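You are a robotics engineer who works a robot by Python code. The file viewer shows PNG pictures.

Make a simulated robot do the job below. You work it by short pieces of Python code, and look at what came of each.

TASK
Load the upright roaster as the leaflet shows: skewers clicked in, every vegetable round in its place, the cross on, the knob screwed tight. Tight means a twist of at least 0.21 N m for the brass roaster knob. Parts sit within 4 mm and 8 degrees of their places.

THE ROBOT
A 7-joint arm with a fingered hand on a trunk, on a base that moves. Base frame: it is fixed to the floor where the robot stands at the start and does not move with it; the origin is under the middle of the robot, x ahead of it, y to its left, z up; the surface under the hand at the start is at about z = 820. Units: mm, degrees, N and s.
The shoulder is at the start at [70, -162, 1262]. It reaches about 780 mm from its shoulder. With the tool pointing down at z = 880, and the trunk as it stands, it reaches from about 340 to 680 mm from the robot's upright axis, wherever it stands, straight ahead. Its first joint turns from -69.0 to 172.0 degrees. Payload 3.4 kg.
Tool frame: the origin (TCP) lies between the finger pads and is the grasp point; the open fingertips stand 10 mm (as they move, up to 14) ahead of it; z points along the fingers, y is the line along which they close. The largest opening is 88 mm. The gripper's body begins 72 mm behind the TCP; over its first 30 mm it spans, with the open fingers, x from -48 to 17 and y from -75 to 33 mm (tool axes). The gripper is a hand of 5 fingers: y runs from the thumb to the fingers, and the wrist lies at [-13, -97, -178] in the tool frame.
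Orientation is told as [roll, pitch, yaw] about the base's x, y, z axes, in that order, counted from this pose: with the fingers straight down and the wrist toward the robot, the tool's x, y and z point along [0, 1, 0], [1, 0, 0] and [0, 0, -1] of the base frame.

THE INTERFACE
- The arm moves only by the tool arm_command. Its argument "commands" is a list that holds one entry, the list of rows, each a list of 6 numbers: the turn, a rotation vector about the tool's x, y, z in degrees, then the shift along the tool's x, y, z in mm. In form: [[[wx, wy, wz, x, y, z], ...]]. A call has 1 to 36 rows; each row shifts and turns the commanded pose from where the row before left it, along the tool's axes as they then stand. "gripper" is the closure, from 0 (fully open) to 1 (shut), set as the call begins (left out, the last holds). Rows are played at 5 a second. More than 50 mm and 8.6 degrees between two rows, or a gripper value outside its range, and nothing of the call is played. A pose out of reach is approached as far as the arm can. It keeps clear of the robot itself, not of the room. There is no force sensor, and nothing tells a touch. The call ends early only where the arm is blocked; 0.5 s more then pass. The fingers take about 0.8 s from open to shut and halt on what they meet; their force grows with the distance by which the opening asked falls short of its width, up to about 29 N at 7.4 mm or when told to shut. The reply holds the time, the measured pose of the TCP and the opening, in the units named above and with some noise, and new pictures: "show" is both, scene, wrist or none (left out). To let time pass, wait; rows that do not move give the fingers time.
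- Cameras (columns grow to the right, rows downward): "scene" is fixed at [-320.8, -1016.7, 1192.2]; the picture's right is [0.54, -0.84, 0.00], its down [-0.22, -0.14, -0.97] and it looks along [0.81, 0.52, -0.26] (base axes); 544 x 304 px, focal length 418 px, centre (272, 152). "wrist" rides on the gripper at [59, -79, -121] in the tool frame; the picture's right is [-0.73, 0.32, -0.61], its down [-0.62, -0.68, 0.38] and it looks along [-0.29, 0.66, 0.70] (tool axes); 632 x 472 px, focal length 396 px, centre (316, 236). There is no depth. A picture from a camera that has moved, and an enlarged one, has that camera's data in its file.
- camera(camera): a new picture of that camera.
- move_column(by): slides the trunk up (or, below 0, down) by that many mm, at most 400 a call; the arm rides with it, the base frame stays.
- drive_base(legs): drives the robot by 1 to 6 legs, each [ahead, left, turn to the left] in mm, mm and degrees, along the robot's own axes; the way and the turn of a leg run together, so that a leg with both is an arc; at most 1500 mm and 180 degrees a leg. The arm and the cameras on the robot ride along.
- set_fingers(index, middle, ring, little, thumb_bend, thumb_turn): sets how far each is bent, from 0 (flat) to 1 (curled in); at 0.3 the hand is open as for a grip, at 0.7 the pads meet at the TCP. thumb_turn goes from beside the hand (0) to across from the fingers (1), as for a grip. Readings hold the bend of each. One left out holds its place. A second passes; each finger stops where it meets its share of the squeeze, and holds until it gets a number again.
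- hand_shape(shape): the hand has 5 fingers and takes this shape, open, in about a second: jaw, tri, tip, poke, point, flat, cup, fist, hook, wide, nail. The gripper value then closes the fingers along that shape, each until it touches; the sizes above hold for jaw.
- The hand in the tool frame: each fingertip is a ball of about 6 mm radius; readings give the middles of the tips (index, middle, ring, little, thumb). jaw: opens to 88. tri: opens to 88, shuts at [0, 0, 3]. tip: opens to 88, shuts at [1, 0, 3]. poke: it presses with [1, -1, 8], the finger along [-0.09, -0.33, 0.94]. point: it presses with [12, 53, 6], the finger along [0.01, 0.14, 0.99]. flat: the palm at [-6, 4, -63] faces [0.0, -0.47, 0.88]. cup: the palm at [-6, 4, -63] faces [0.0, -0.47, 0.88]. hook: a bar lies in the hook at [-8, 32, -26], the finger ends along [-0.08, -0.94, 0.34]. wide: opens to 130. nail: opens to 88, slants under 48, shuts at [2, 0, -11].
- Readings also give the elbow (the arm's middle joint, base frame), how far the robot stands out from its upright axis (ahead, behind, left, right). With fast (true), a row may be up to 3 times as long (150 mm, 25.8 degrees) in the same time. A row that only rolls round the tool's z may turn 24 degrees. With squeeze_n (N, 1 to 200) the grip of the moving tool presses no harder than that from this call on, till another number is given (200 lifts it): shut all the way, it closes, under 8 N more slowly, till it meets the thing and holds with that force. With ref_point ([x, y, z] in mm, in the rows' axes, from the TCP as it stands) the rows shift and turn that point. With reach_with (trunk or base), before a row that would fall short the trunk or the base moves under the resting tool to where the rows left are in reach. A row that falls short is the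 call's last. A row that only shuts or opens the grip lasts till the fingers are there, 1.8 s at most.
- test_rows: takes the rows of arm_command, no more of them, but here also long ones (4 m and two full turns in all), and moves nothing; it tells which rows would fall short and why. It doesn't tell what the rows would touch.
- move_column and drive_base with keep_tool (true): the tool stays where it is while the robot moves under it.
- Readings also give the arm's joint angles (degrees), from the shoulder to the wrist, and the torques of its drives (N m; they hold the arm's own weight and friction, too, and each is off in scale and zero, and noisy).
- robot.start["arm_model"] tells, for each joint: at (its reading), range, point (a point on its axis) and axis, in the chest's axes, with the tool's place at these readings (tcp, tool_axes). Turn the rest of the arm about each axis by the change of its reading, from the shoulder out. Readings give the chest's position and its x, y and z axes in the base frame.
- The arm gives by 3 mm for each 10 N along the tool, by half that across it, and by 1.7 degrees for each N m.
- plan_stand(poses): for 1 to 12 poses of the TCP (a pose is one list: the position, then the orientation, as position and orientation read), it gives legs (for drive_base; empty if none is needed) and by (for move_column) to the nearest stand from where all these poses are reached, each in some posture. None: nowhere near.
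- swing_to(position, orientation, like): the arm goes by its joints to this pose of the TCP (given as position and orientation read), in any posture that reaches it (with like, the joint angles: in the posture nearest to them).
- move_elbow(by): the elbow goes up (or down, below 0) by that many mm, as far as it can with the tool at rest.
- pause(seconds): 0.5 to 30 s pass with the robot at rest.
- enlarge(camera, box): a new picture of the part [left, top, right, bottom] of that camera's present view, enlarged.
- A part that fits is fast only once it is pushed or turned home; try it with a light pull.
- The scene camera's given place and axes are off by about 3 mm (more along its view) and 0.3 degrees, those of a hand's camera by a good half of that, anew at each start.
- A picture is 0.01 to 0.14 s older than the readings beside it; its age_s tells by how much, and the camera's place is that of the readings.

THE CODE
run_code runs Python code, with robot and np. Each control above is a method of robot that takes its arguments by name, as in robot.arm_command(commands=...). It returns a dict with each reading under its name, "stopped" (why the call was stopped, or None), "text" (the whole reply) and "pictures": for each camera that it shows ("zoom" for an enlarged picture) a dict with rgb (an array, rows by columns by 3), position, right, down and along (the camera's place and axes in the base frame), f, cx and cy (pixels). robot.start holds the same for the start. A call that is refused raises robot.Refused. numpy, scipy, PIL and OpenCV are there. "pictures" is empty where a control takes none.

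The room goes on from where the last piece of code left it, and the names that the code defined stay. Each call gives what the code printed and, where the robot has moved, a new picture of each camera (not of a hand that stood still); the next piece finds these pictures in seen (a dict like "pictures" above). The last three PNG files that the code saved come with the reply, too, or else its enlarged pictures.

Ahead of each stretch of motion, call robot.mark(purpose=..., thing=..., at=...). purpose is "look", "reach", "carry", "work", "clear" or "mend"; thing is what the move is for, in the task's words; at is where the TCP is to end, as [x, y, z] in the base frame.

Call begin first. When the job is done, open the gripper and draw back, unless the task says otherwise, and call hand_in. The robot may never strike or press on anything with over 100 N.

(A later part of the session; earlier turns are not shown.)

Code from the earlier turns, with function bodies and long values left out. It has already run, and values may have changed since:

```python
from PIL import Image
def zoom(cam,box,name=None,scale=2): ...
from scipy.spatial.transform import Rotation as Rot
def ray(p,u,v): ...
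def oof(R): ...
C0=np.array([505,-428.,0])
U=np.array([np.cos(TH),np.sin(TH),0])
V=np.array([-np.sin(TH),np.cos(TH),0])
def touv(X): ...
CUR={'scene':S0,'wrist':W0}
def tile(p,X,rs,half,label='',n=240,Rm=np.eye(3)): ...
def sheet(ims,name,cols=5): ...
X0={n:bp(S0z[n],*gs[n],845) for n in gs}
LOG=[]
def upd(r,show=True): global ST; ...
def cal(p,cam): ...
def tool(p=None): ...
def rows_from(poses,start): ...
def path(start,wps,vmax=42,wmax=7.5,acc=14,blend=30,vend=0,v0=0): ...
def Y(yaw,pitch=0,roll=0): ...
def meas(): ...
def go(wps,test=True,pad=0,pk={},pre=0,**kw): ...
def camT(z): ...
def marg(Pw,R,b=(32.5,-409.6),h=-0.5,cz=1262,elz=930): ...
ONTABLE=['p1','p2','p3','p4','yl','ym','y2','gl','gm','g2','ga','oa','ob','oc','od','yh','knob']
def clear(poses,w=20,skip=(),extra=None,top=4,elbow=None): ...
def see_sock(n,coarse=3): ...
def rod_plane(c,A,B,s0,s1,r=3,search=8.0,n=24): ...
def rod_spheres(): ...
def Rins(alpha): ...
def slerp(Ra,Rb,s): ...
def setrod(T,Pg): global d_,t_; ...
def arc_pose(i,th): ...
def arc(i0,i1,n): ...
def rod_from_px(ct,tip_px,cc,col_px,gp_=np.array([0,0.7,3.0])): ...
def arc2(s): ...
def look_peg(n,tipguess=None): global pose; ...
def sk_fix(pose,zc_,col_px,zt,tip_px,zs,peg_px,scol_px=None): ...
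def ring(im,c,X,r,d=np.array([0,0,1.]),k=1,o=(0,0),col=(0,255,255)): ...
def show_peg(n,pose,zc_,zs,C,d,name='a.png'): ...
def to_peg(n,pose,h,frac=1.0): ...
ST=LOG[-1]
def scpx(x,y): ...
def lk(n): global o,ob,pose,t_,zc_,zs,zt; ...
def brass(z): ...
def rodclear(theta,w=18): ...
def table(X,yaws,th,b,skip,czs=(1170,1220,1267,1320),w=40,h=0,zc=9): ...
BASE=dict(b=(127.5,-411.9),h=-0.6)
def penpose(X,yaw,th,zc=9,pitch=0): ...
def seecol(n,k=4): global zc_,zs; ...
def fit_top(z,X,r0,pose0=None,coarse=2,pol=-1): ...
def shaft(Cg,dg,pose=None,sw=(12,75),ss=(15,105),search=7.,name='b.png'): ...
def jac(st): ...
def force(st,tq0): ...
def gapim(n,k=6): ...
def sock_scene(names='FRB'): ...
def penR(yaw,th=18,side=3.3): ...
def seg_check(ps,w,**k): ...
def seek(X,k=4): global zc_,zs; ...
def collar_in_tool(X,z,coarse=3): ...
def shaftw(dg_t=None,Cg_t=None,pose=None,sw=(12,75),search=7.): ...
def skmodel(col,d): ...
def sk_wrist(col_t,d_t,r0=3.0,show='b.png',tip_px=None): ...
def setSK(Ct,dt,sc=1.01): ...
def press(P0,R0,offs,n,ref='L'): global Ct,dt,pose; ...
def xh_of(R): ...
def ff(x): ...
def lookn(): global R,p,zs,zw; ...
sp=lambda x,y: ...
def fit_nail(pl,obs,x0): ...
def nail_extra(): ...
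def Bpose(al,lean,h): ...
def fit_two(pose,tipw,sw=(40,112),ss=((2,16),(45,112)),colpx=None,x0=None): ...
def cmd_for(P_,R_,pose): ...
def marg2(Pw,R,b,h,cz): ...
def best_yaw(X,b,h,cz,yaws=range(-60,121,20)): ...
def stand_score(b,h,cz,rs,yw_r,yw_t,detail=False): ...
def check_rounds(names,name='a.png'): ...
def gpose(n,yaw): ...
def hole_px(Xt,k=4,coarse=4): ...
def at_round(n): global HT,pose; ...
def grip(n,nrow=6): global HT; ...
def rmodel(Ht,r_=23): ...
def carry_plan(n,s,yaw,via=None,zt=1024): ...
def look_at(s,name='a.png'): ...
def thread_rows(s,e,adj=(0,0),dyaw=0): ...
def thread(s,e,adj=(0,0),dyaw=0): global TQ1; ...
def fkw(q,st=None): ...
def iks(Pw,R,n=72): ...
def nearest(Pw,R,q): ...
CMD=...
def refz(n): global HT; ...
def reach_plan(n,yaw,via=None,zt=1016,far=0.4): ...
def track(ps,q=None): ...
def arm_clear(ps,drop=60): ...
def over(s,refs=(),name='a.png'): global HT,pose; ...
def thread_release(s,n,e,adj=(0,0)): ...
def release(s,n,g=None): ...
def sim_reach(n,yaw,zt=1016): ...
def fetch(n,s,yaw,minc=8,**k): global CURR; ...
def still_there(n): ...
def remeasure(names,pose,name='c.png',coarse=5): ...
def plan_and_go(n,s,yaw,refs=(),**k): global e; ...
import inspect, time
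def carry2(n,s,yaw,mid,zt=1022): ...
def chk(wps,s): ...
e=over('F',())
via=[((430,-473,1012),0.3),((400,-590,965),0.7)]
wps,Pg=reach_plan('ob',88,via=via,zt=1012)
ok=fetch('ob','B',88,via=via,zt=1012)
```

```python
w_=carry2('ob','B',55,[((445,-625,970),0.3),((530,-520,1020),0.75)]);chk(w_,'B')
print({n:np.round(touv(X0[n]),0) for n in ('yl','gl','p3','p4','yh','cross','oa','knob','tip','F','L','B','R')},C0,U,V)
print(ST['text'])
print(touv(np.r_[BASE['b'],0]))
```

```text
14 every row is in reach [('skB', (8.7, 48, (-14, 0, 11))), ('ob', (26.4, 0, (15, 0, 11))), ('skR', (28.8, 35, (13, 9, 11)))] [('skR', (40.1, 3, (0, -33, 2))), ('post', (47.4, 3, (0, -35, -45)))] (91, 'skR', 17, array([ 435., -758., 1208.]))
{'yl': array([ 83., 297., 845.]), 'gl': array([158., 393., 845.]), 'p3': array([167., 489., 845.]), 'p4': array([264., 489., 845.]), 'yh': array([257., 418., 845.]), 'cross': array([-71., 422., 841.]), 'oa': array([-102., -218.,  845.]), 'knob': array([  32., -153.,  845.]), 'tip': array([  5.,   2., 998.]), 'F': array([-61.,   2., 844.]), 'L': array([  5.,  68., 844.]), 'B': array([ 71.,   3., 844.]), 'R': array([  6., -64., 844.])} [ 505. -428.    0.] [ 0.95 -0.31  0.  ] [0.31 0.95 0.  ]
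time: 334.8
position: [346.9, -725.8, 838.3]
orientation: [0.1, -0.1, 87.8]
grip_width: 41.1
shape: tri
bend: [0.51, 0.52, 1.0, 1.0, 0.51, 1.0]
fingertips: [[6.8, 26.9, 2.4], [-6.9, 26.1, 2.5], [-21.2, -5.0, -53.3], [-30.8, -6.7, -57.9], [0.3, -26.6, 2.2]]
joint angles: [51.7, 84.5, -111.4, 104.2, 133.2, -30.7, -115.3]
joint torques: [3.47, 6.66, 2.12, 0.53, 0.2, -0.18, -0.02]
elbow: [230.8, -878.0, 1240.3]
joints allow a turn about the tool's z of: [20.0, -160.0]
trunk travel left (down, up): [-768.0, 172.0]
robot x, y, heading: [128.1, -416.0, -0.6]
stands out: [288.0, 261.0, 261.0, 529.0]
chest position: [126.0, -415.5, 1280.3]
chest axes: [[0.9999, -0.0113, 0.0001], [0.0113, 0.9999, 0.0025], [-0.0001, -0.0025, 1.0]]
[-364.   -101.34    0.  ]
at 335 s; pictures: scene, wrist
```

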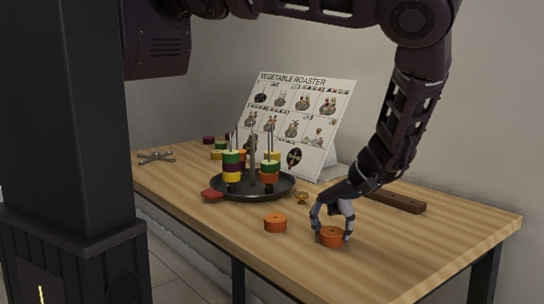

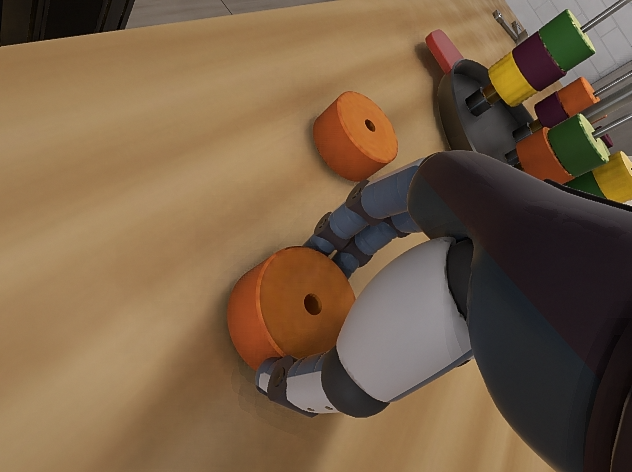

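```python
ONTABLE[:]=[k for k in ONTABLE if k not in('ob','ga')]
r=go(w_);print(r['fingertips'],r['elbow']);e=over('B',())
print([l['robot x, y, heading'] for l in LOG[-40::4]])
```

```text
t 338.7 n 14 at [ 574.79 -448.85 1004.66] [ 0.11  0.12 54.78] err [ 0.68 -0.55 -0.74 -0.03  0.16 -0.21] w 39.3 stop None q [78.6, 44.3, -96.1, 116.7, 61.2, -46.8, 25.4] cz 1279.9
[[6.8, 26.9, 2.4], [-6.9, 26.1, 2.5], [-20.5, -3.8, -55.4], [-30.8, -5.0, -59.2], [-1.6, -26.9, 3.4]] [426.9, -774.0, 1231.2]
resect [-0.14  0.07 -0.    0.    0.   -0.  ] res [-0.04 -0.02]
hole in tool [ 0.6  -0.14 -6.17] r 4.19 bottom-tip [ 0.35 -1.31  5.26]
[[128.1, -416.0, -0.6], [128.1, -416.0, -0.6], [128.1, -416.0, -0.6], [128.1, -416.0, -0.6], [128.1, -416.0, -0.6], [128.1, -416.0, -0.6], [128.1, -416.0, -0.6], [128.1, -416.0, -0.6], [128.1, -416.0, -0.6], [128.1, -416.0, -0.6]]
at 339 s; pictures: scene, wrist, a.png
```

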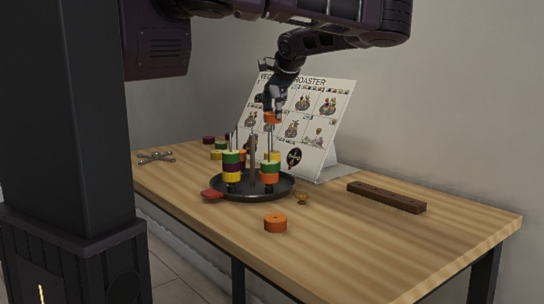

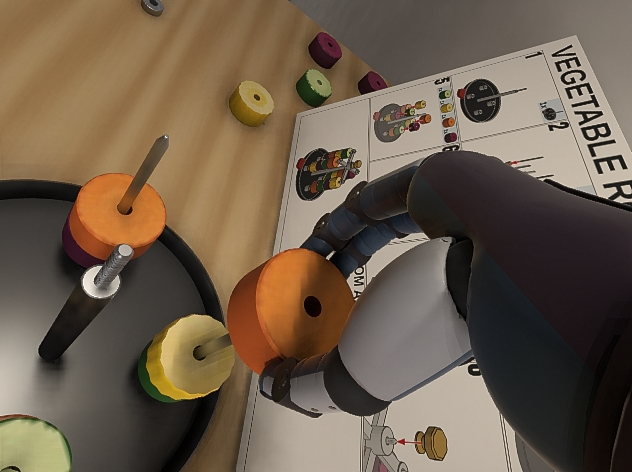

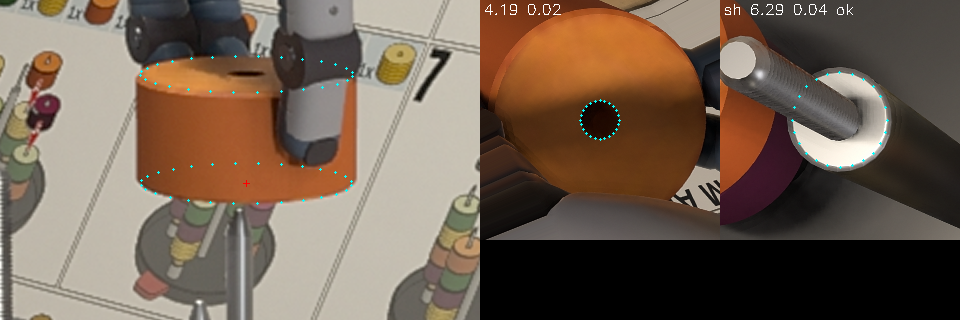

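```python
print(thread_release('B','ob',e))
```

```text
t 340.7 n 8 at [ 574.09 -448.32  927.55] [ 0.13  0.05 54.84] err [ 0.33 -1.33 -0.59  0.04  0.14 -0.16] w 40.3 stop None q [68.4, 41.7, -98.0, 109.3, 51.6, -40.1, 24.9] cz 1279.9
down 77 left to slide 2 F [-0.66  0.29 -1.36] [[7.6, 26.5, 4.2], [-8.2, 25.4, 2.9], [-20.5, -3.8, -55.4], [-30.8, -5.0, -59.2], [0.6, -27.9, 1.5]] [423.7, -760.4, 1185.1]
t 342.1 n 1 at [ 574.1  -448.42  927.46] [ 0.13  0.05 54.84] err [ 0.34 -1.43 -0.68  0.04  0.14 -0.16] w 55.1 stop None q [68.4, 41.7, -98.0, 109.2, 51.6, -40.1, 24.8] cz 1279.9
True
at 342 s; pictures: scene, wrist, b.png, a.png
```

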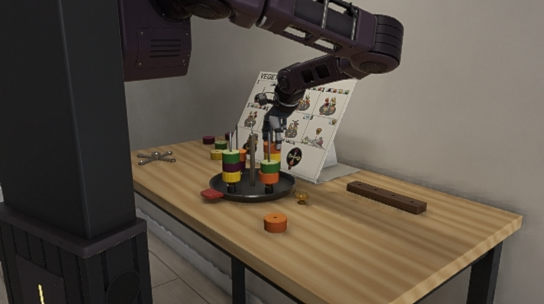

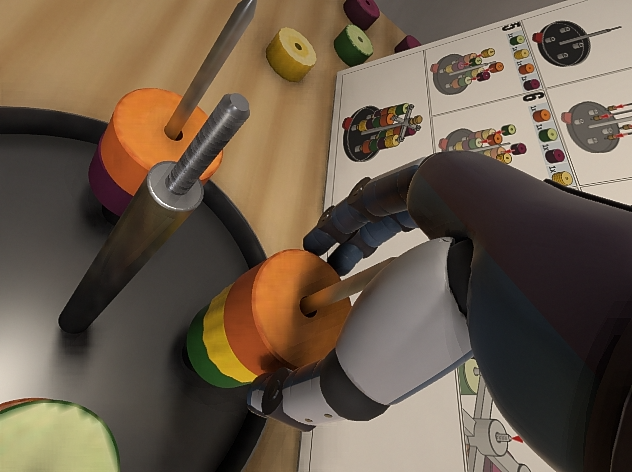

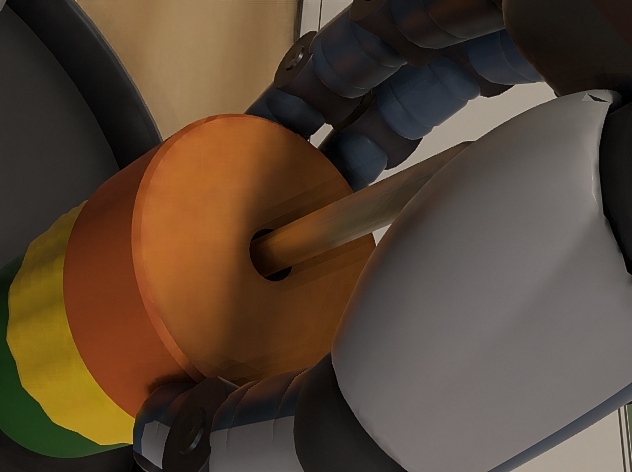

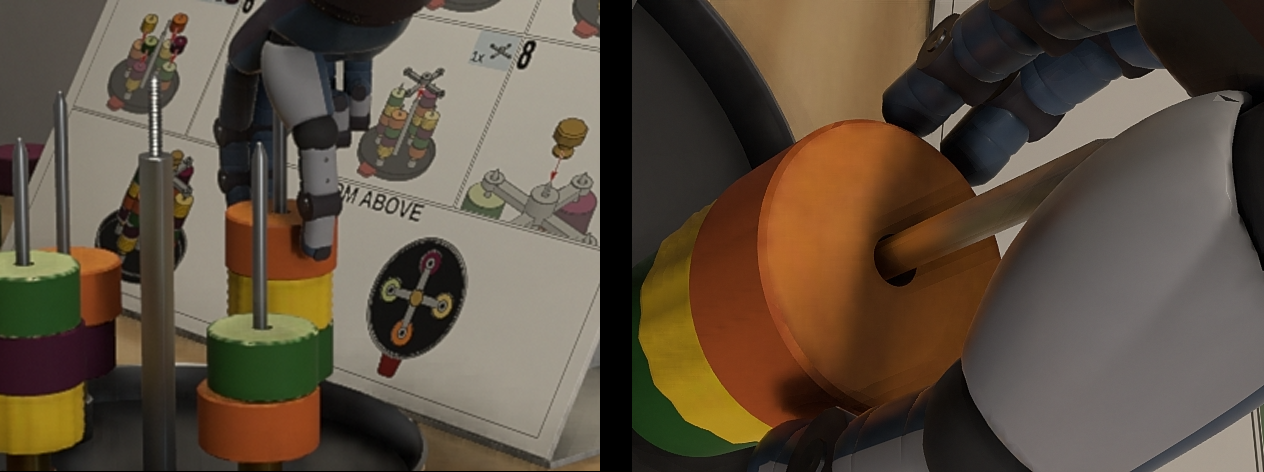

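```python
print(LOG[-1].keys(),len(LOG),sum(1 for l in LOG if l.get('pictures')))
im0=robot.start['pictures']['scene']['rgb'];im=np.clip((im0/255.)**0.6*255,0,255).astype(np.uint8)
Image.fromarray(im).resize((1632,912),Image.BICUBIC).save('a.png')
print(robot.start['stands out'],robot.start['robot x, y, heading'])
print([ (l['time'],l['robot x, y, heading']) for i,l in enumerate(LOG) if i==0 or l['robot x, y, heading']!=LOG[i-1]['robot x, y, heading']][:40])
```

```text
dict_keys(['stopped', 'text', 'time', 'position', 'orientation', 'grip_width', 'shape', 'bend', 'fingertips', 'joint angles', 'joint torques', 'elbow', "joints allow a turn about the tool's z of", 'trunk travel left (down, up)', 'robot x, y, heading', 'stands out', 'chest position', 'chest axes']) 168 0
[332.0, 261.0, 261.0, 507.0] [0.5, 1.1, 0.0]
[(3.0, [32.5, -409.5, -0.4]), (7.2, [32.5, -409.6, -0.4]), (9.4, [32.5, -409.5, -0.4]), (11.7, [32.5, -409.6, -0.4]), (12.5, [32.5, -409.5, -0.4]), (15.2, [32.5, -409.6, -0.4]), (18.5, [32.5, -409.5, -0.4]), (19.4, [32.5, -409.6, -0.4]), (25.9, [32.5, -409.5, -0.4]), (28.4, [32.5, -409.6, -0.4]), (29.8, [32.5, -409.5, -0.4]), (31.1, [32.5, -409.6, -0.4]), (32.0, [32.5, -409.5, -0.4]), (33.5, [32.5, -409.6, -0.4]), (36.9, [32.5, -409.5, -0.4]), (37.9, [32.5, -409.6, -0.5]), (39.8, [32.5, -409.5, -0.4]), (44.2, [32.5, -409.6, -0.4]), (46.7, [32.5, -409.5, -0.4]), (48.3, [32.5, -409.6, -0.5]), (50.6, [32.5, -409.6, -0.4]), (58.6, [32.5, -409.5, -0.4]), (59.7, [32.5, -409.6, -0.4]), (62.6, [32.5, -409.5, -0.4]), (67.1, [32.5, -409.6, -0.4]), (68.8, [32.5, -409.5, -0.4]), (73.8, [32.5, -409.6, -0.4]), (75.0, [32.5, -409.5, -0.4]), (76.9, [32.5, -409.6, -0.4]), (79.0, [32.5, -409.5, -0.4]), (81.7, [32.5, -409.6, -0.4]), (83.8, [32.5, -409.5, -0.4]), (84.3, [32.5, -409.6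, -0.4]), (86.3, [32.5, -409.5, -0.4]), (87.5, [32.5, -409.6, -0.4]), (89.2, [32.5, -409.5, -0.4]), (99.9, [32.5, -409.6, -0.4]), (104.5, [32.5, -409.5, -0.4]), (107.3, [32.5, -409.6, -0.4]), (110.3, [128.2, -416.0, -0.6])]
at 342 s; pictures: a.png
```

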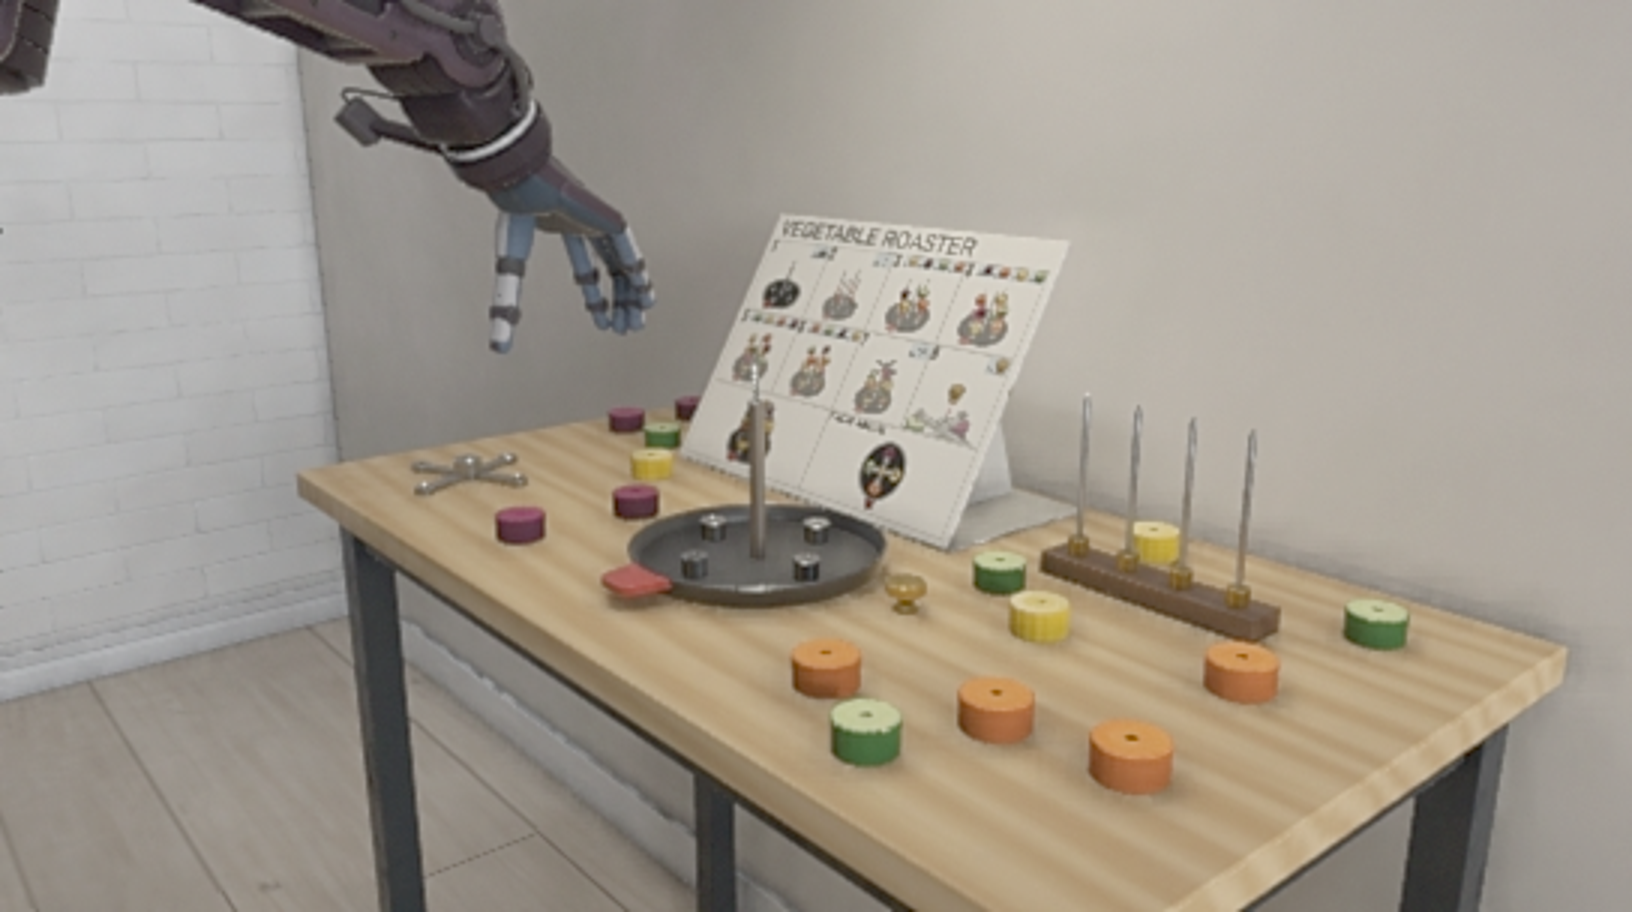

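```python
cs=cal(robot.start['pictures']['scene'],'scene')
def bp(px,z):
    o,d=ray(cs,(px[0]+.5)/3-.5,(px[1]+.5)/3-.5);return o+d*(z-o[2])/d[2]
def bpu(px,u):
    o,d=ray(cs,(px[0]+.5)/3-.5,(px[1]+.5)/3-.5);t=(u-(o-C0)@U)/(d@U);return o+d*t
print('FL corner',touv(bp((298,473),821)),'BR corner',touv(bp((1566,650),821)),'front pt',touv(bp((1170,910),821)))
for u in(-215,-205,-195,-185,-175,-165):print(u,[np.round(touv(bpu(p,u))) for p in((343,535),(358,560),(380,905),(392,905))],np.round(touv(bpu((397,580),u+40))),np.round(touv(bpu((426,905),u+40))))
for z in (700,750,800,850,900):
    print(z,[np.round(bp(p,z)[:2]-[128.1,-416]) for p in((438,662),(250,748),(0,618))])
z=zoom('scene',[0,0,272,304]);Image.fromarray(np.clip((z['rgb']/255.)**0.5*255,0,255).astype(np.uint8)).resize((z['rgb'].shape[1]*2,z['rgb'].shape[0]*2)).save('a.png')
```

```text
FL corner [-209.78  554.43  821.  ] BR corner [ 351.94 -514.63  821.  ] front pt [-132.55 -517.58  821.  ]
-215 [array([-215.,  409.,  789.]), array([-215.,  371.,  773.]), array([-215.,  416.,  357.]), array([-215.,  376.,  378.])] [-175.  381.  739.] [-175.  386.  355.]
-205 [array([-205.,  441.,  779.]), array([-205.,  402.,  762.]), array([-205.,  447.,  335.]), array([-205.,  407.,  357.])] [-165.  408.  729.] [-165.  414.  336.]
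-195 [array([-195.,  472.,  768.]), array([-195.,  433.,  751.]), array([-195.,  479.,  314.]), array([-195.,  437.,  336.])] [-155.  436.  718.] [-155.  442.  316.]
-185 [array([-185.,  504.,  758.]), array([-185.,  463.,  740.]), array([-185.,  511.,  292.]), array([-185.,  468.,  315.])] [-145.  464.  707.] [-145.  470.  297.]
-175 [array([-175.,  535.,  747.]), array([-175.,  494.,  729.]), array([-175.,  543.,  271.]), array([-175.,  499.,  294.])] [-135.  492.  697.] [-135.  498.  277.]
-165 [array([-165.,  567.,  737.]), array([-165.,  524.,  718.]), array([-165.,  574.,  249.]), array([-165.,  529.,  273.])] [-125.  520.  686.] [-125.  526.  257.]
700 [array([272., 283.]), array([ 75., 281.]), array([103., 746.])]
750 [array([199., 193.]), array([ 22., 192.]), array([ 47., 610.])]
800 [array([126., 104.]), array([-31., 103.]), array([ -9., 474.])]
850 [array([53., 15.]), array([-84.,  13.]), array([-65., 338.])]
900 [array([-20., -75.]), array([-137.,  -76.]), array([-121.,  202.])]
at 342 s; pictures: a.png
```

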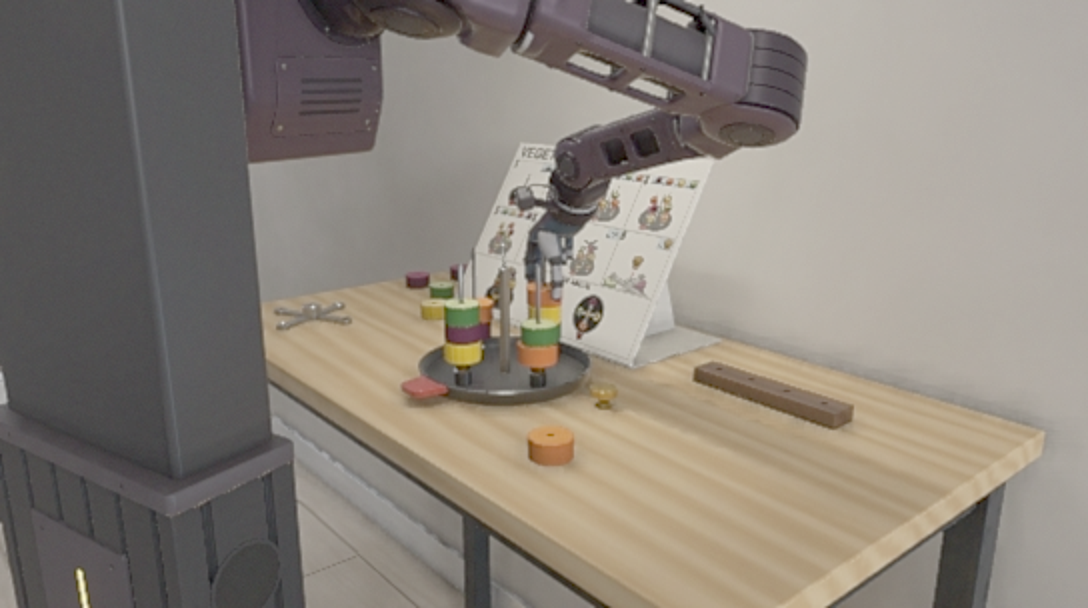

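```python
def room(u,v,h,half=261):
    """clearance of a square base to the left front leg, and of the column to the table's edge"""
    a=np.radians(h+18);Rb=np.array([[np.cos(a),-np.sin(a)],[np.sin(a),np.cos(a)]])
    leg=np.array([(x,y) for x in(-183,-160,-137) for y in(478,500,524)])
    l=(leg-[u,v])@Rb;d=np.linalg.norm(np.maximum(abs(l)-half,0),axis=1).min()
    col=np.array([(x,y) for x in(-170,-50) for y in(-130,130)])@Rb.T+[u,v]
    return d,-212-col[:,0].max()
def bxy(u,v):return (C0+u*U+v*V)[:2]
import itertools
t0=time.time();res=[]
for u,v,h in itertools.product((-480,-400,-340,-300,-260),(100,150,190,250,320,400),(-18,0,20,45,72)):
    d,c=room(u,v,h)
    if d<25 or c<25:continue
    b=bxy(u,v)
    for cz in(1230,1300):
        a=best_yaw(np.r_[X0['p4'][:2],840],b,h,cz,yaws=(0,20,40))
        if a[0]<0:continue
        D={n:best_yaw(np.r_[X0[n][:2],1015],b,h,cz,yaws=range(-120,121,30)) for n in 'LBR'}
        res.append((min([a[0]]+[x[0] for x in D.values()]),u,v,h,cz,round(d),round(c),a,D))
res.sort(key=lambda a:-a[0])
for x in res[:20]:print(x)
print(time.time()-t0)
```

```text
(25, -480, 400, 72, 1230, 36, 138, (25, 0), {'L': (31, -120), 'B': (37, -90), 'R': (25, -90)})
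(23, -480, 320, 72, 1230, 36, 138, (23, 0), {'L': (38, -120), 'B': (32, -120), 'R': (36, -120)})
(17, -400, 250, 45, 1300, 41, 95, (30, 0), {'L': (17, 120), 'B': (28, -120), 'R': (24, -120)})
(16, -340, 150, 45, 1300, 103, 35, (27, 20), {'L': (16, 120), 'B': (17, 120), 'R': (20, 120)})
(16, -340, 190, 45, 1300, 67, 35, (37, 20), {'L': (20, 120), 'B': (16, 120), 'R': (17, 120)})
(15, -480, 250, 72, 1230, 36, 138, (15, 0), {'L': (33, -120), 'B': (39, -90), 'R': (16, -60)})
(15, -400, 250, 20, 1230, 50, 147, (20, 0), {'L': (22, 90), 'B': (23, -120), 'R': (15, 0)})
(13, -400, 190, 72, 1300, 27, 58, (27, 0), {'L': (13, -120), 'B': (34, -120), 'R': (29, -120)})
(13, -340, 190, 20, 1230, 40, 87, (28, 20), {'L': (13, 120), 'B': (21, 90), 'R': (14, 120)})
(12, -400, 190, 45, 1300, 94, 95, (12, 0), {'L': (18, 120), 'B': (23, -120), 'R': (15, -120)})
(11, -400, 100, 72, 1230, 117, 58, (23, 0), {'L': (11, 120), 'B': (22, -120), 'R': (13, -120)})
(11, -400, 150, 72, 1300, 67, 58, (17, 0), {'L': (11, -120), 'B': (30, -120), 'R': (23, -120)})
(11, -400, 190, 45, 1230, 94, 95, (33, 0), {'L': (14, 120), 'B': (19, -120), 'R': (11, -120)})
(11, -340, 150, 45, 1230, 103, 35, (43, 20), {'L': (11, 120), 'B': (11, 120), 'R': (14, 120)})
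(10, -400, 250, 45, 1230, 41, 95, (43, 20), {'L': (10, 120), 'B': (24, -120), 'R': (20, -120)})
(10, -340, 150, 20, 1230, 65, 87, (10, 20), {'L': (10, 120), 'B': (25, 90), 'R': (18, 120)})
(9, -400, 150, 45, 1230, 130, 95, (20, 0), {'L': (14, 120), 'B': (18, -120), 'R': (9, 0)})
(9, -400, 150, 72, 1230, 67, 58, (36, 0), {'L': (9, 120), 'B': (26, -120), 'R': (20, -120)})
(9, -400, 190, 72, 1230, 27, 58, (43, 0), {'L': (9, -120), 'B': (30, -120), 'R': (26, -120)})
(9, -340, 190, 45, 1230, 67, 35, (47, 40), {'L': (16, 120), 'B': (9, 120), 'R': (11, 120)})
0.9107587337493896
at 342 s; pictures: none, as the robot has not moved
```

```python
def table_(u,v,h,cz,yaws=range(-150,151,30),names=('yl','gl','p3','p4','yh','cross','oa','knob','L','B','R','F','tip')):
    b=bxy(u,v);print('stand',u,v,h,cz,'room',np.round(room(u,v,h)),'b',b.round());print('      ',*['%4d'%y for y in yaws])
    for n in names:
        zs_=(1015,930) if n in 'FLBR' else (1030,975) if n=='tip' else (840,)
        print('%6s'%n,*['%4d'%min(marg2(np.r_[X0[n][:2],z_],Y(y),b,h,cz) for z_ in zs_) for y in yaws])
res=[];t0=time.time()
for u,v,h in itertools.product(range(-520,-259,30),range(130,451,30),(-18,0,15,30,45,60,72,90)):
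    d,c=room(u,v,h)
    if d<30 or c<30:continue
    b=bxy(u,v)
    for cz in(1200,1240,1280,1320):
        a=best_yaw(np.r_[X0['p4'][:2],840],b,h,cz,yaws=(0,20,40))
        if a[0]<8:continue
        D={n:best_yaw(np.r_[X0[n][:2],1015],b,h,cz,yaws=range(-100,101,20)) for n in 'LBR'}
        res.append((min([a[0]+8]+[x[0] for x in D.values()]),u,v,h,cz,round(d),round(c),a,D))
res.sort(key=lambda a:-a[0])
for x in res[:25]:print(x)
print(time.time()-t0)
```

```text
(29, -490, 370, 72, 1200, 46, 148, (26, 0), {'L': (29, -100), 'B': (33, -100), 'R': (32, -100)})
(28, -490, 340, 72, 1200, 46, 148, (25, 0), {'L': (35, -100), 'B': (28, -100), 'R': (32, -100)})
(27, -490, 280, 72, 1200, 46, 148, (21, 0), {'L': (31, -100), 'B': (33, -100), 'R': (27, -100)})
(27, -460, 220, 90, 1200, 82, 72, (19, 0), {'L': (29, -100), 'B': (29, -100), 'R': (31, -100)})
(27, -430, 250, 90, 1240, 44, 42, (30, 0), {'L': (27, -100), 'B': (35, -100), 'R': (30, -100)})
(27, -430, 250, 90, 1280, 44, 42, (19, 0), {'L': (29, -100), 'B': (40, -100), 'R': (29, -100)})
(25, -490, 400, 72, 1200, 46, 148, (26, 0), {'L': (29, -100), 'B': (32, -80), 'R': (25, -100)})
(25, -430, 280, 90, 1200, 35, 42, (39, 0), {'L': (26, -100), 'B': (34, -100), 'R': (25, -100)})
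(24, -490, 400, 72, 1240, 46, 148, (16, 0), {'L': (35, -100), 'B': (35, -80), 'R': (25, -100)})
(24, -460, 280, 90, 1200, 64, 72, (25, 0), {'L': (29, -100), 'B': (34, -100), 'R': (24, -100)})
(24, -430, 280, 90, 1240, 35, 42, (30, 0), {'L': (32, -100), 'B': (36, -100), 'R': (24, -100)})
(23, -490, 340, 72, 1240, 46, 148, (15, 0), {'L': (39, -100), 'B': (34, -100), 'R': (38, -100)})
(23, -430, 280, 90, 1280, 35, 42, (21, 0), {'L': (34, -100), 'B': (35, -100), 'R': (23, -100)})
(22, -520, 400, 60, 1200, 43, 191, (14, 0), {'L': (40, -100), 'B': (27, -100), 'R': (33, -100)})
(22, -490, 310, 72, 1200, 46, 148, (24, 0), {'L': (35, -100), 'B': (22, -80), 'R': (32, -100)})
(22, -490, 340, 30, 1200, 47, 215, (14, 0), {'L': (22, -100), 'B': (45, -100), 'R': (40, -100)})
(22, -490, 370, 72, 1240, 46, 148, (16, 0), {'L': (22, -80), 'B': (39, -100), 'R': (32, -100)})
(22, -460, 190, 90, 1200, 91, 72, (14, 0), {'L': (25, -100), 'B': (29, -100), 'R': (31, -100)})
(22, -460, 280, 90, 1240, 64, 72, (14, 0), {'L': (33, -100), 'B': (35, -100), 'R': (24, -100)})
(22, -460, 370, 15, 1200, 30, 219, (19, 0), {'L': (22, 0), 'B': (39, -100), 'R': (36, -100)})
(22, -430, 220, 90, 1200, 54, 42, (35, 0), {'L': (22, -100), 'B': (29, -100), 'R': (33, -100)})
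(22, -430, 310, 15, 1200, 38, 189, (21, 0), {'L': (22, 60), 'B': (27, -100), 'R': (22, -20)})
(21, -520, 430, 60, 1200, 49, 191, (13, 0), {'L': (36, -100), 'B': (29, -80), 'R': (25, -80)})
(21, -490, 250, 72, 1200, 46, 148, (16, 0), {'L': (27, -100), 'B': (38, -100), 'R': (21, -80)})
(21, -490, 310, 72, 1240, 46, 148, (13, 0), {'L': (36, -100), 'B': (33, -80), 'R': (37, -100)})
8.542370557785034
at 342 s; pictures: none, as the robot has not moved
```

```python
table_(-430,310,15,1200);table_(-400,250,20,1230);table_(-490,370,72,1200);table_(-460,370,15,1200)
for z in (1050,1100,1150):print(z,[np.round(bp(p,z)[:2]-[128.1,-416]) for p in((562,222),(375,240))])
```

```text
stand -430 310 15 1200 room [ 38. 189.] b [192.  -0.]
       -150 -120  -90  -60  -30    0   30   60   90  120  150
    yl    8    3    1    1    7   23   30   41   35   18    6
    gl  -99    2    2    7   15   29   47   47   27    1  -99
    p3  -99  -99  -99    7   17   29   44   40   13  -99  -99
    p4  -99  -99  -99  -99    8   21   10  -99  -99  -99  -99
    yh  -99  -99  -99   11   27   38   29  -99  -99  -99  -99
 cross    9    6    5    1   -4   -1    8   13   23   34   26
    oa   32   27   35   33   18   11    4  -99  -99  -99    3
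  knob   27   33   37   32   31   36   10  -99  -99  -99  -99
     L   19   15    4   -1    0    9   15   22   11    4    4
     B   19   27   24   19   22   24   25   13   -1   -9   -7
     R   28   27   18   16   23   17   15    8   -3   -7   -1
     F   17    5  -99  -99    1   12    6   10    8    6    9
   tip   25   19    9    6   10   17   14   14    3   -1    0
stand -400 250 20 1230 room [ 50. 147.] b [202. -67.]
       -150 -120  -90  -60  -30    0   30   60   90  120  150
    yl    6    0   -5    1    3   17   27   36   45   27   15
    gl  -99    0    3    7   12   25   44   50   34   11  -99
    p3  -99  -99  -99    9   16   27   44   41   16  -99  -99
    p4  -99  -99  -99  -99    0   19   13  -99  -99  -99  -99
    yh  -99  -99  -99    7   24   38   34   10  -99  -99  -99
 cross   10    5    5    2   -3    0    7   17   26   36   29
    oa   21   33   34   20   18   10    7    1   -3    4    8
  knob   26   30   26   18   23   18   18    7   -4   -6    2
     L   17    6  -99  -99  -99  -99    7   16   22   14   14
     B   26   23   12    6    8   17   17   22   10    2    3
     R   26   13    5    3    9   15   14   13    7    4    9
     F    5  -99  -99  -99  -99    0    4    8   11   15   17
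   tip   19    7  -99  -99  -99    7    6   12   14    8    9
stand -490 370 72 1200 room [ 46. 148.] b [153.  75.]
       -150 -120  -90  -60  -30    0   30   60   90  120  150
    yl   17   29   36   37   34   18   14    5    7   -9  -10
    gl  -99   19   35   30   35   36   27   16  -99  -99  -99
    p3  -99    8   28   33   38   29   38   28   -5  -99  -99
    p4  -99  -99  -99   14   29   26   -4  -99  -99  -99  -99
    yh  -99  -99  -99   25   34   27  -10  -99  -99  -99  -99
 cross   19   23   13    5    2    5   13   11   10   15   23
    oa  -99  -99  -99  -99  -99  -99  -99  -99  -99  -99  -99
  knob  -99  -99  -99  -99  -99  -99  -99  -99  -99  -99  -99
     L   14    2   24    9    2   -5  -10  -99  -99  -99  -99
     B  -99   24   31   23   12  -99  -99  -99  -99  -99  -99
     R  -99   24   29   22    9  -99  -99  -99  -99  -99  -99
     F   22   28   26   13    2   -4  -15  -99  -99  -99  -99
   tip   15   27   25   15    7   -2  -99  -99  -99  -99  -99
stand -460 370 15 1200 room [ 30. 219.] b [182.  66.]
       -150 -120  -90  -60  -30    0   30   60   90  120  150
    yl   13    8    6    6   13   29   38   46   26   12    0
    gl  -99    6    5   10   17   35   50   43   19  -99  -99
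    p3  -99  -99    7    9   19   32   49   36    1  -99  -99
    p4  -99  -99  -99  -99   10   18   -1  -99  -99  -99  -99
    yh  -99  -99  -99   10   31   33   18  -99  -99  -99  -99
 cross    6    4    3    0   -3    0    7   15   25   34   20
    oa   33   40   45   33   19  -99  -99  -99  -99  -99  -99
  knob    8   33   47   36   35    2  -99  -99  -99  -99  -99
     L   23   25   15   10   14   21   19   16    3   -2   -1
     B   15   36   37   33   30   25   22    2  -19  -99  -22
     R   24   39   33   32   25   18   14   -4  -22  -27  -13
     F   31   18   10   10   17   14   13   10    0   -1    4
   tip   23   32   23   20   26   16   19    6   -7  -12   -6
1050 [array([884., 685.]), array([563., 689.])]
1100 [array([430., 246.]), array([218., 248.])]
1150 [array([ -25., -193.]), array([-128., -192.])]
at 342 s; pictures: none, as the robot has not moved
```

```python
print(np.min([l['stands out'] for l in LOG if 'stands out' in l],axis=0),sorted(set(l['stands out'][0] for l in LOG if 'stands out' in l))[:6])
TG=[('yl',(840,900),(15,30,45)),('gl',(840,900),(15,30)),('p3',(840,900),(15,30)),('p4',(840,),(-5,5,15)),('yh',(840,),(-15,0)),('L',(1015,930),(-10,0,15,30)),('B',(1020,950),(-30,-15,0)),('R',(1020,930),(-40,-30,-15,0)),('F',(1015,950),(-45,-30,-15,0)),('oa',(840,),(-75,-60,-45)),('knob',(840,),(-45,-30)),('tip',(1040,975),(-45,-30,-15)),('cross',(840,),(60,75,90,105))]
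res=[]
for u,v,h,cz in itertools.product(range(-500,-429,10),range(330,411,20),(5,10,15,20,25),(1180,1200,1220)):
    d,c=room(u,v,h)
    if d<38 or d>60:continue
    b=bxy(u,v);D={}
    for n,zs_,ys in TG:
        D[n]=max((round(min(marg2(np.r_[X0[n][:2],z_],Y(y),b,h,cz) for z_ in zs_)),y) for y in ys)
        if D[n][0]<10:break
    else:res.append((min(v_[0]+(4 if n=='p4' else 0) for n,v_ in D.items()),u,v,h,cz,round(d),D))
res.sort(key=lambda a:-a[0])
for x in res[:8]:print(x)
```

```text
[261. 261. 261. 261.] [261.0, 288.0, 289.0, 332.0, 360.0, 372.0]
(19, -480, 350, 25, 1200, 44, {'yl': (40, 45), 'gl': (49, 30), 'p3': (43, 30), 'p4': (17, -5), 'yh': (32, -15), 'L': (20, -10), 'B': (29, -30), 'R': (25, -40), 'F': (19, -30), 'oa': (24, -45), 'knob': (39, -45), 'tip': (25, -45), 'cross': (32, 105)})
(19, -480, 370, 20, 1180, 40, {'yl': (40, 45), 'gl': (45, 30), 'p3': (43, 30), 'p4': (19, -5), 'yh': (33, -15), 'L': (22, -10), 'B': (32, -30), 'R': (26, -40), 'F': (19, -30), 'oa': (38, -75), 'knob': (39, -45), 'tip': (27, -45), 'cross': (30, 105)})
(18, -490, 350, 25, 1180, 51, {'yl': (41, 45), 'gl': (42, 30), 'p3': (41, 30), 'p4': (15, -5), 'yh': (31, -15), 'L': (21, -10), 'B': (31, -30), 'R': (24, -40), 'F': (18, -30), 'oa': (32, -60), 'knob': (40, -45), 'tip': (27, -45), 'cross': (32, 105)})
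(18, -480, 370, 20, 1200, 40, {'yl': (42, 45), 'gl': (48, 30), 'p3': (44, 30), 'p4': (14, -5), 'yh': (30, -15), 'L': (22, -10), 'B': (31, -30), 'R': (27, -40), 'F': (20, -30), 'oa': (36, -75), 'knob': (36, -45), 'tip': (27, -45), 'cross': (33, 105)})
(18, -470, 370, 15, 1180, 39, {'yl': (39, 45), 'gl': (42, 30), 'p3': (42, 30), 'p4': (17, -5), 'yh': (33, -15), 'L': (23, -10), 'B': (31, -30), 'R': (30, -40), 'F': (18, -30), 'oa': (41, -60), 'knob': (44, -45), 'tip': (26, -30), 'cross': (31, 105)})
(17, -480, 350, 20, 1180, 52, {'yl': (39, 45), 'gl': (44, 30), 'p3': (43, 30), 'p4': (14, -5), 'yh': (31, -15), 'L': (22, -10), 'B': (30, -30), 'R': (28, -40), 'F': (17, -30), 'oa': (42, -75), 'knob': (44, -45), 'tip': (25, -30), 'cross': (31, 105)})
(17, -460, 350, 15, 1200, 41, {'yl': (37, 45), 'gl': (42, 30), 'p3': (42, 30), 'p4': (14, -5), 'yh': (32, -15), 'L': (21, 0), 'B': (32, -30), 'R': (30, -40), 'F': (17, -15), 'oa': (44, -75), 'knob': (45, -45), 'tip': (23, -30), 'cross': (32, 105)})
(16, -500, 370, 25, 1180, 44, {'yl': (45, 45), 'gl': (43, 30), 'p3': (43, 30), 'p4': (12, -5), 'yh': (28, -15), 'L': (20, -10), 'B': (28, -30), 'R': (25, -40), 'F': (22, -45), 'oa': (43, -75), 'knob': (30, -45), 'tip': (30, -45), 'cross': (33, 105)})
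at 342 s; pictures: none, as the robot has not moved
```

```python
NB=bxy(-480,350);NH=25.;b0=np.array(ST['robot x, y, heading'][:2]);h0=ST['robot x, y, heading'][2]
th=np.radians(NH-h0);d=Rot.from_euler('z',-h0-(NH-h0)/2,degrees=True).apply(np.r_[NB-b0,0])[:2]/np.sinc(th/2/np.pi);LEG=[float(round(d[0])),float(round(d[1])),float(round(NH-h0,1))];print(NB,LEG)
Pg,Rg=gpose('yl',42);Ph=Pg+[0,0,150]
w_=[(np.r_[CMD[0][:2],1012],CMD[1],34,18),(np.r_[CMD[0][:2]*.6+Ph[:2]*.4,1014],slerp(CMD[1],Rg,.5),None,45),(Ph,Rg)]
ps=path(CMD,w_);print(len(ps),robot.test_rows(commands=[rows_from(ps,CMD)])['text'].split('\n')[0],clear(path(CMD,w_,vmax=8,wmax=1.5),60,top=4,skip=('skB',)),arm_clear(ps,0),track(ps)[-1])
for t in np.linspace(0,1,9):
    a=th*t;dd=Rot.from_euler('z',np.radians(h0)+a/2).apply(np.r_[d,0])[:2]*t*np.sinc(a/2/np.pi);b=b0+dd;h=h0+np.degrees(a);u,v,_=touv(np.r_[b,0])
    m,q,el=marg(Ph,Rg,b=b,h=h,cz=1280);print(b.round(),round(h),np.round(room(u,v,h)),round(m),q.round(),el.round())
```

```text
[156.65  53.2 ] [128.0, 456.0, 25.6]
12 every row is in reach [('skR', (41.6, 0, (0, -36, 2))), ('post', (47.2, 0, (1, -37, -36))), ('skL', (52.8, 0, (7, 36, 3))), ('sockB', (85.6, 0, (-7, 36, 3)))] (98, 'skR', 0, array([ 422., -762., 1187.])) (array([ 75.05, -14.84, -91.08,  50.16,  58.94, -49.65,  30.87]), array([ 478.69, -468.6 , 1204.88]))
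[ 128. -416.] -1 [256. 159.] -50 [ 45. -42.  -0.  49. -18. -66. -17.] [ 383. -371. 1139.]
[ 143. -359.] 3 [190. 155.] 26 [ 76.   3. -93.  75.  53. -53.  43.] [ 521. -489. 1205.]
[ 155. -301.] 6 [133. 154.] 35 [  86.   17. -108.   92.   53.  -46.   57.] [ 549. -485. 1253.]
[ 163. -242.] 9 [102. 156.] 36 [  88.   32. -110.  104.   49.  -45.   59.] [ 552. -484. 1259.]
[ 169. -183.] 12 [ 98. 161.] 32 [  89.   47. -112.  112.   47.  -43.   56.] [ 540. -478. 1265.]
[ 171. -124.] 15 [ 91. 170.] 27 [  91.   62. -116.  117.   49.  -38.   49.] [ 512. -465. 1272.]
[169. -65.] 19 [ 79. 182.] 27 [  83.   78. -107.  117.   59.  -36.   30.] [ 468. -444. 1262.]
[165.  -6.] 22 [ 64. 197.] 30 [-21.  87.  -0. 114.  73. -35.   7.] [ 422. -405. 1253.]
[157.  53.] 25 [ 44. 216.] 38 [  3. 104. -43. 106. 122. -12. -33.] [ 433. -328. 1340.]
at 342 s; pictures: scene, wrist
```

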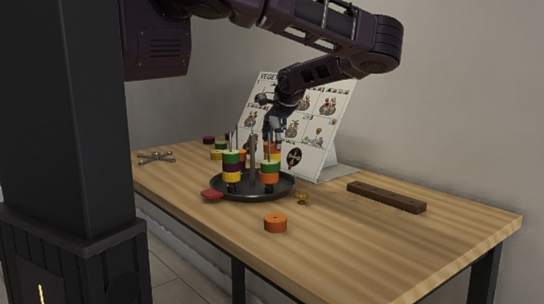

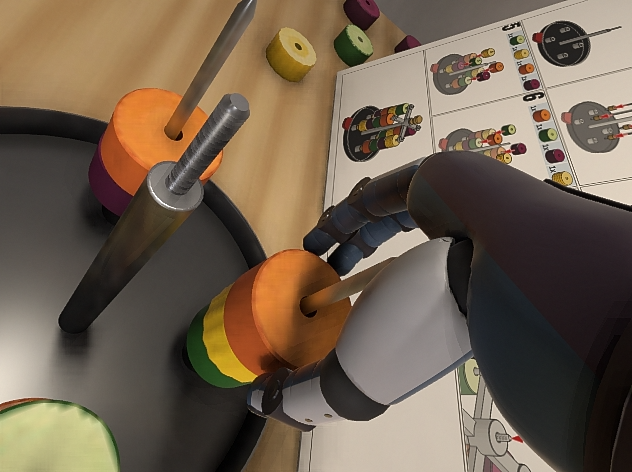

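```python
print(still_there('yl'))
robot.mark(purpose='reach',thing='yellow vegetable round',at=Pg.round().tolist())
r=go(w_,gripper=0.3);print(r['elbow'])
pose=meas();out=remeasure(['yl','gl','p3','p4','yh'],pose,coarse=8)
```

```text
yl scene hole off [ 0.  -0.5] contrast 0.41
True
t 345.0 n 12 at [ 675.62 -170.72  986.88] [ 0.1   0.09 42.05] err [-0.05  0.64 -2.53  0.01  0.14  0.05] w 63.2 stop None q [74.4, -15.6, -90.2, 48.5, 58.8, -49.5, 29.5] cz 1282.2
[476.1, -464.0, 1203.5]
yl [-0.2  -0.07] 4.17 0.04
gl [ 0.01 -0.05] 4.18 0.02
p3 [ 0.04 -0.4 ] 4.16 0.02
p4 [ 0.08 -0.19] 4.05 0.1
yh [-4.6   5.74] 3.77 0.19
at 345 s; pictures: scene, wrist, c.png
```

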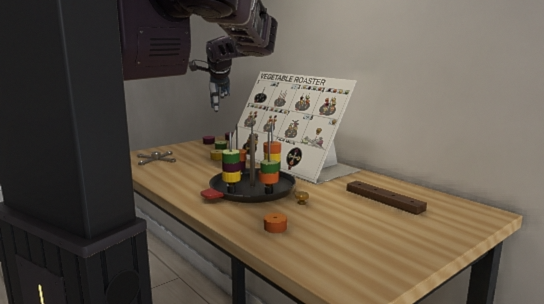

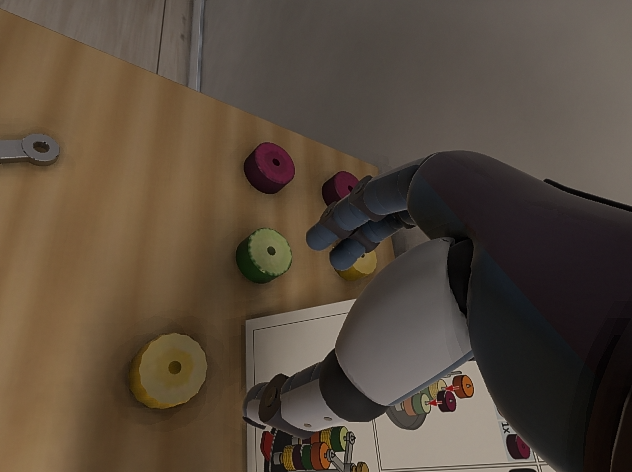

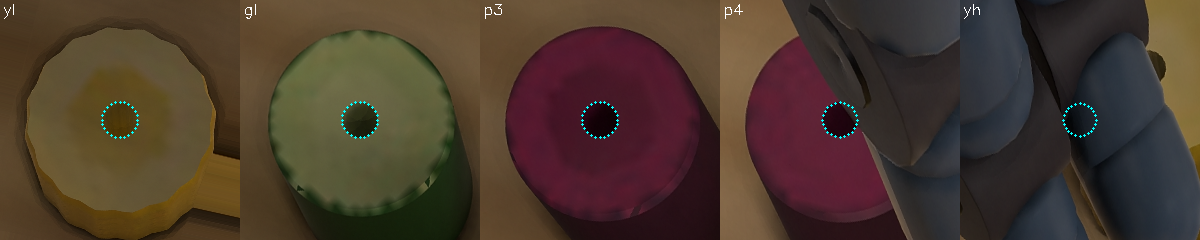

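```python
r=upd(robot.drive_base(legs=[LEG],keep_tool=True));print(r['text'])
```

```text
t 355.0 pos [678.0, -177.1, 986.5] ori [-0.1, -0.1, 41.3] w 63.2 stop None q [68.3, 98.8, -95.1, 106.2, 96.3, -27.2, -16.6] chest [160.3, 54.1, 1279.2]
time: 355.0
position: [678.0, -177.1, 986.5]
orientation: [-0.1, -0.1, 41.3]
grip_width: 63.2
shape: tri
bend: [0.42, 0.42, 0.95, 0.96, 0.42, 0.99]
fingertips: [[7.1, 37.1, 4.9], [-7.3, 36.8, 3.0], [-21.2, -6.4, -47.2], [-30.2, -7.2, -51.4], [0.4, -38.6, 3.6]]
joint angles: [68.3, 98.8, -95.1, 106.2, 96.3, -27.2, -16.6]
joint torques: [3.61, 4.1, 4.48, -0.46, -0.01, 0.44, 0.03]
elbow: [400.6, -348.4, 1284.6]
trunk travel left (down, up): [-766.0, 174.0]
robot x, y, heading: [159.9, 61.7, 24.4]
stands out: [437.0, 261.0, 261.0, 538.0]
chest position: [160.3, 54.1, 1279.2]
chest axes: [[0.9105, 0.4134, 0.0003], [-0.4134, 0.9105, 0.0028], [0.0009, -0.0027, 1.0]]
at 355 s; pictures: scene, wrist
```

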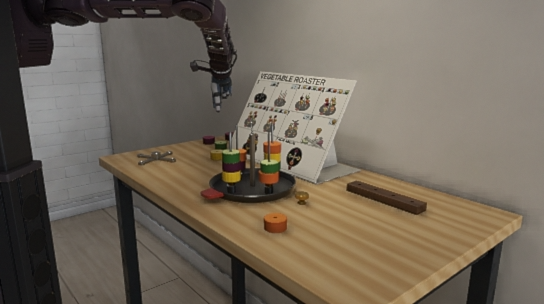

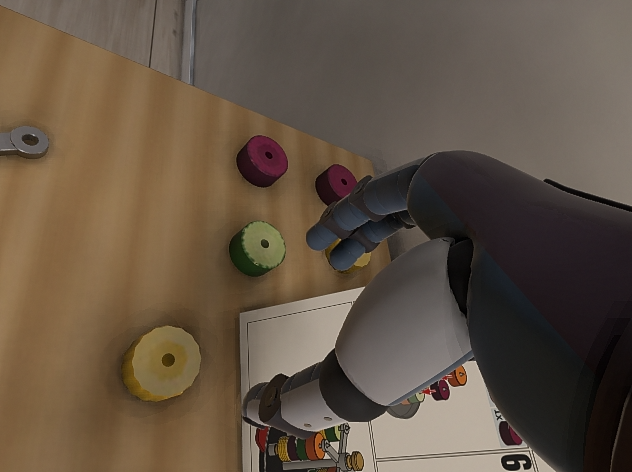

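```python
r=upd(robot.move_column(by=-80))
r2=robot.camera(camera='wrist');CUR['wrist']=r2['pictures']['wrist']
pose=meas();print(pose[0],oof(pose[1]));out=remeasure(['yl','gl','p3','p4','yh'],pose,coarse=8)
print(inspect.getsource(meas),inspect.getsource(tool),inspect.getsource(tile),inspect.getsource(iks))
```

```text
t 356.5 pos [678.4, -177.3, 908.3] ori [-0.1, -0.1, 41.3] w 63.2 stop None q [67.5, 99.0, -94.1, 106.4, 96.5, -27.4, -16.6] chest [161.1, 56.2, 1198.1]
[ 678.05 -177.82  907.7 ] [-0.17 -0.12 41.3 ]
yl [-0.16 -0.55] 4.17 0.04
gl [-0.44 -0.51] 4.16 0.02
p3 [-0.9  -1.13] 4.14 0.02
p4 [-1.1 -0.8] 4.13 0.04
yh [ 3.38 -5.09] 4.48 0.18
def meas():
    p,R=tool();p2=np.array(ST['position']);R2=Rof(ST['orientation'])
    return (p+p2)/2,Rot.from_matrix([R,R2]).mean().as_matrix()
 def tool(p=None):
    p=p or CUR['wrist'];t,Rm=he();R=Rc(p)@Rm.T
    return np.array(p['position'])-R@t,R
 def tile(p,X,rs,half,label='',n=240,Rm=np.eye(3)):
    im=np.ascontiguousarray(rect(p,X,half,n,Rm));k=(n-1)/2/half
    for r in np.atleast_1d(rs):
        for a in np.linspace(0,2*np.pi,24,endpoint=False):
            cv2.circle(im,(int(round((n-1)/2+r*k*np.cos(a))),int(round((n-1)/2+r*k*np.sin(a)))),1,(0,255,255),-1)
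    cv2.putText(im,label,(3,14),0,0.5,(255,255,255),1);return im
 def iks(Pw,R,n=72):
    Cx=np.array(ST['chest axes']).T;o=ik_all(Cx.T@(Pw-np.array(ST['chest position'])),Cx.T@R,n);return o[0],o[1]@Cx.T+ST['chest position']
at 357 s; pictures: scene, wrist, c.png
```

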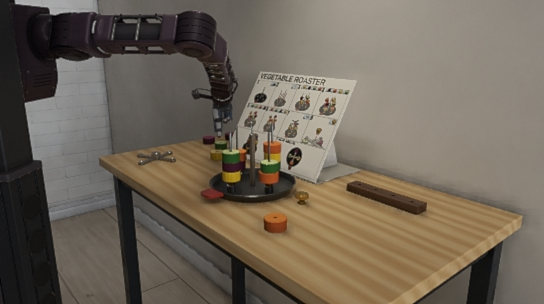

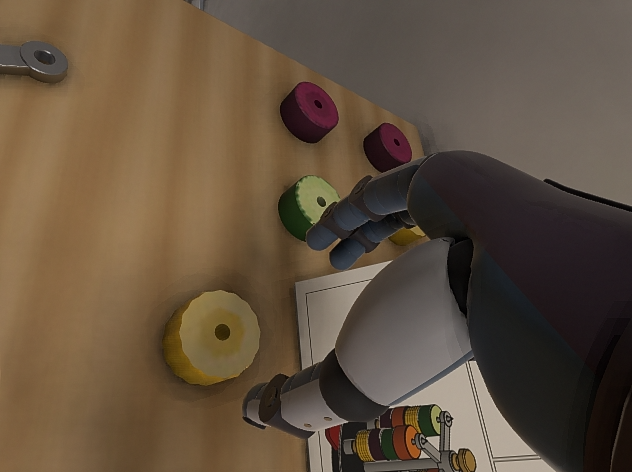

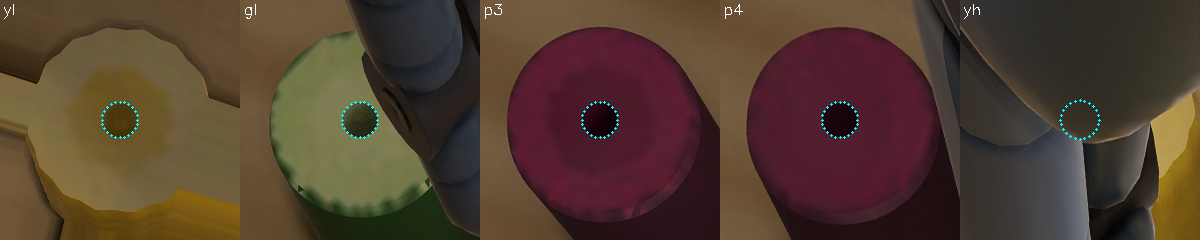

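```python
BASE={'b':tuple(ST['chest position'][:2]),'h':24.4};CMD=[pose[0].copy(),pose[1].copy()]
Pg,Rg=gpose('yl',41);w_=[(Pg+[0,0,30],Rg,None,15),(Pg,Rg,20)]
print(clear(path(CMD,w_,vmax=8,wmax=1.5),62,top=4))
r=go(w_);t1=at_round('yl');sheet([t1],'c.png')
```

```text
[('yl', (8.6, 5, (0, -37, 2))), ('table', (9.9, 6, (7, 37, 3))), ('leaflet', (37.0, 6, (-7, 37, 3))), ('gl', (51.4, 6, (-6, 40, -15)))]
t 358.5 n 5 at [ 677.18 -170.74  839.46] [ 0.08 -0.12 40.8 ] err [ 1.51  0.63  0.05  0.14 -0.04 -0.2 ] w 63.2 stop None q [61.0, 91.6, -100.5, 100.4, 94.6, -14.5, -15.7] cz 1198.2
yl hole in tool [ 0.39 -0.45 -5.46] r 4.13 e 0.07
at 359 s; pictures: scene, wrist, c.png
```

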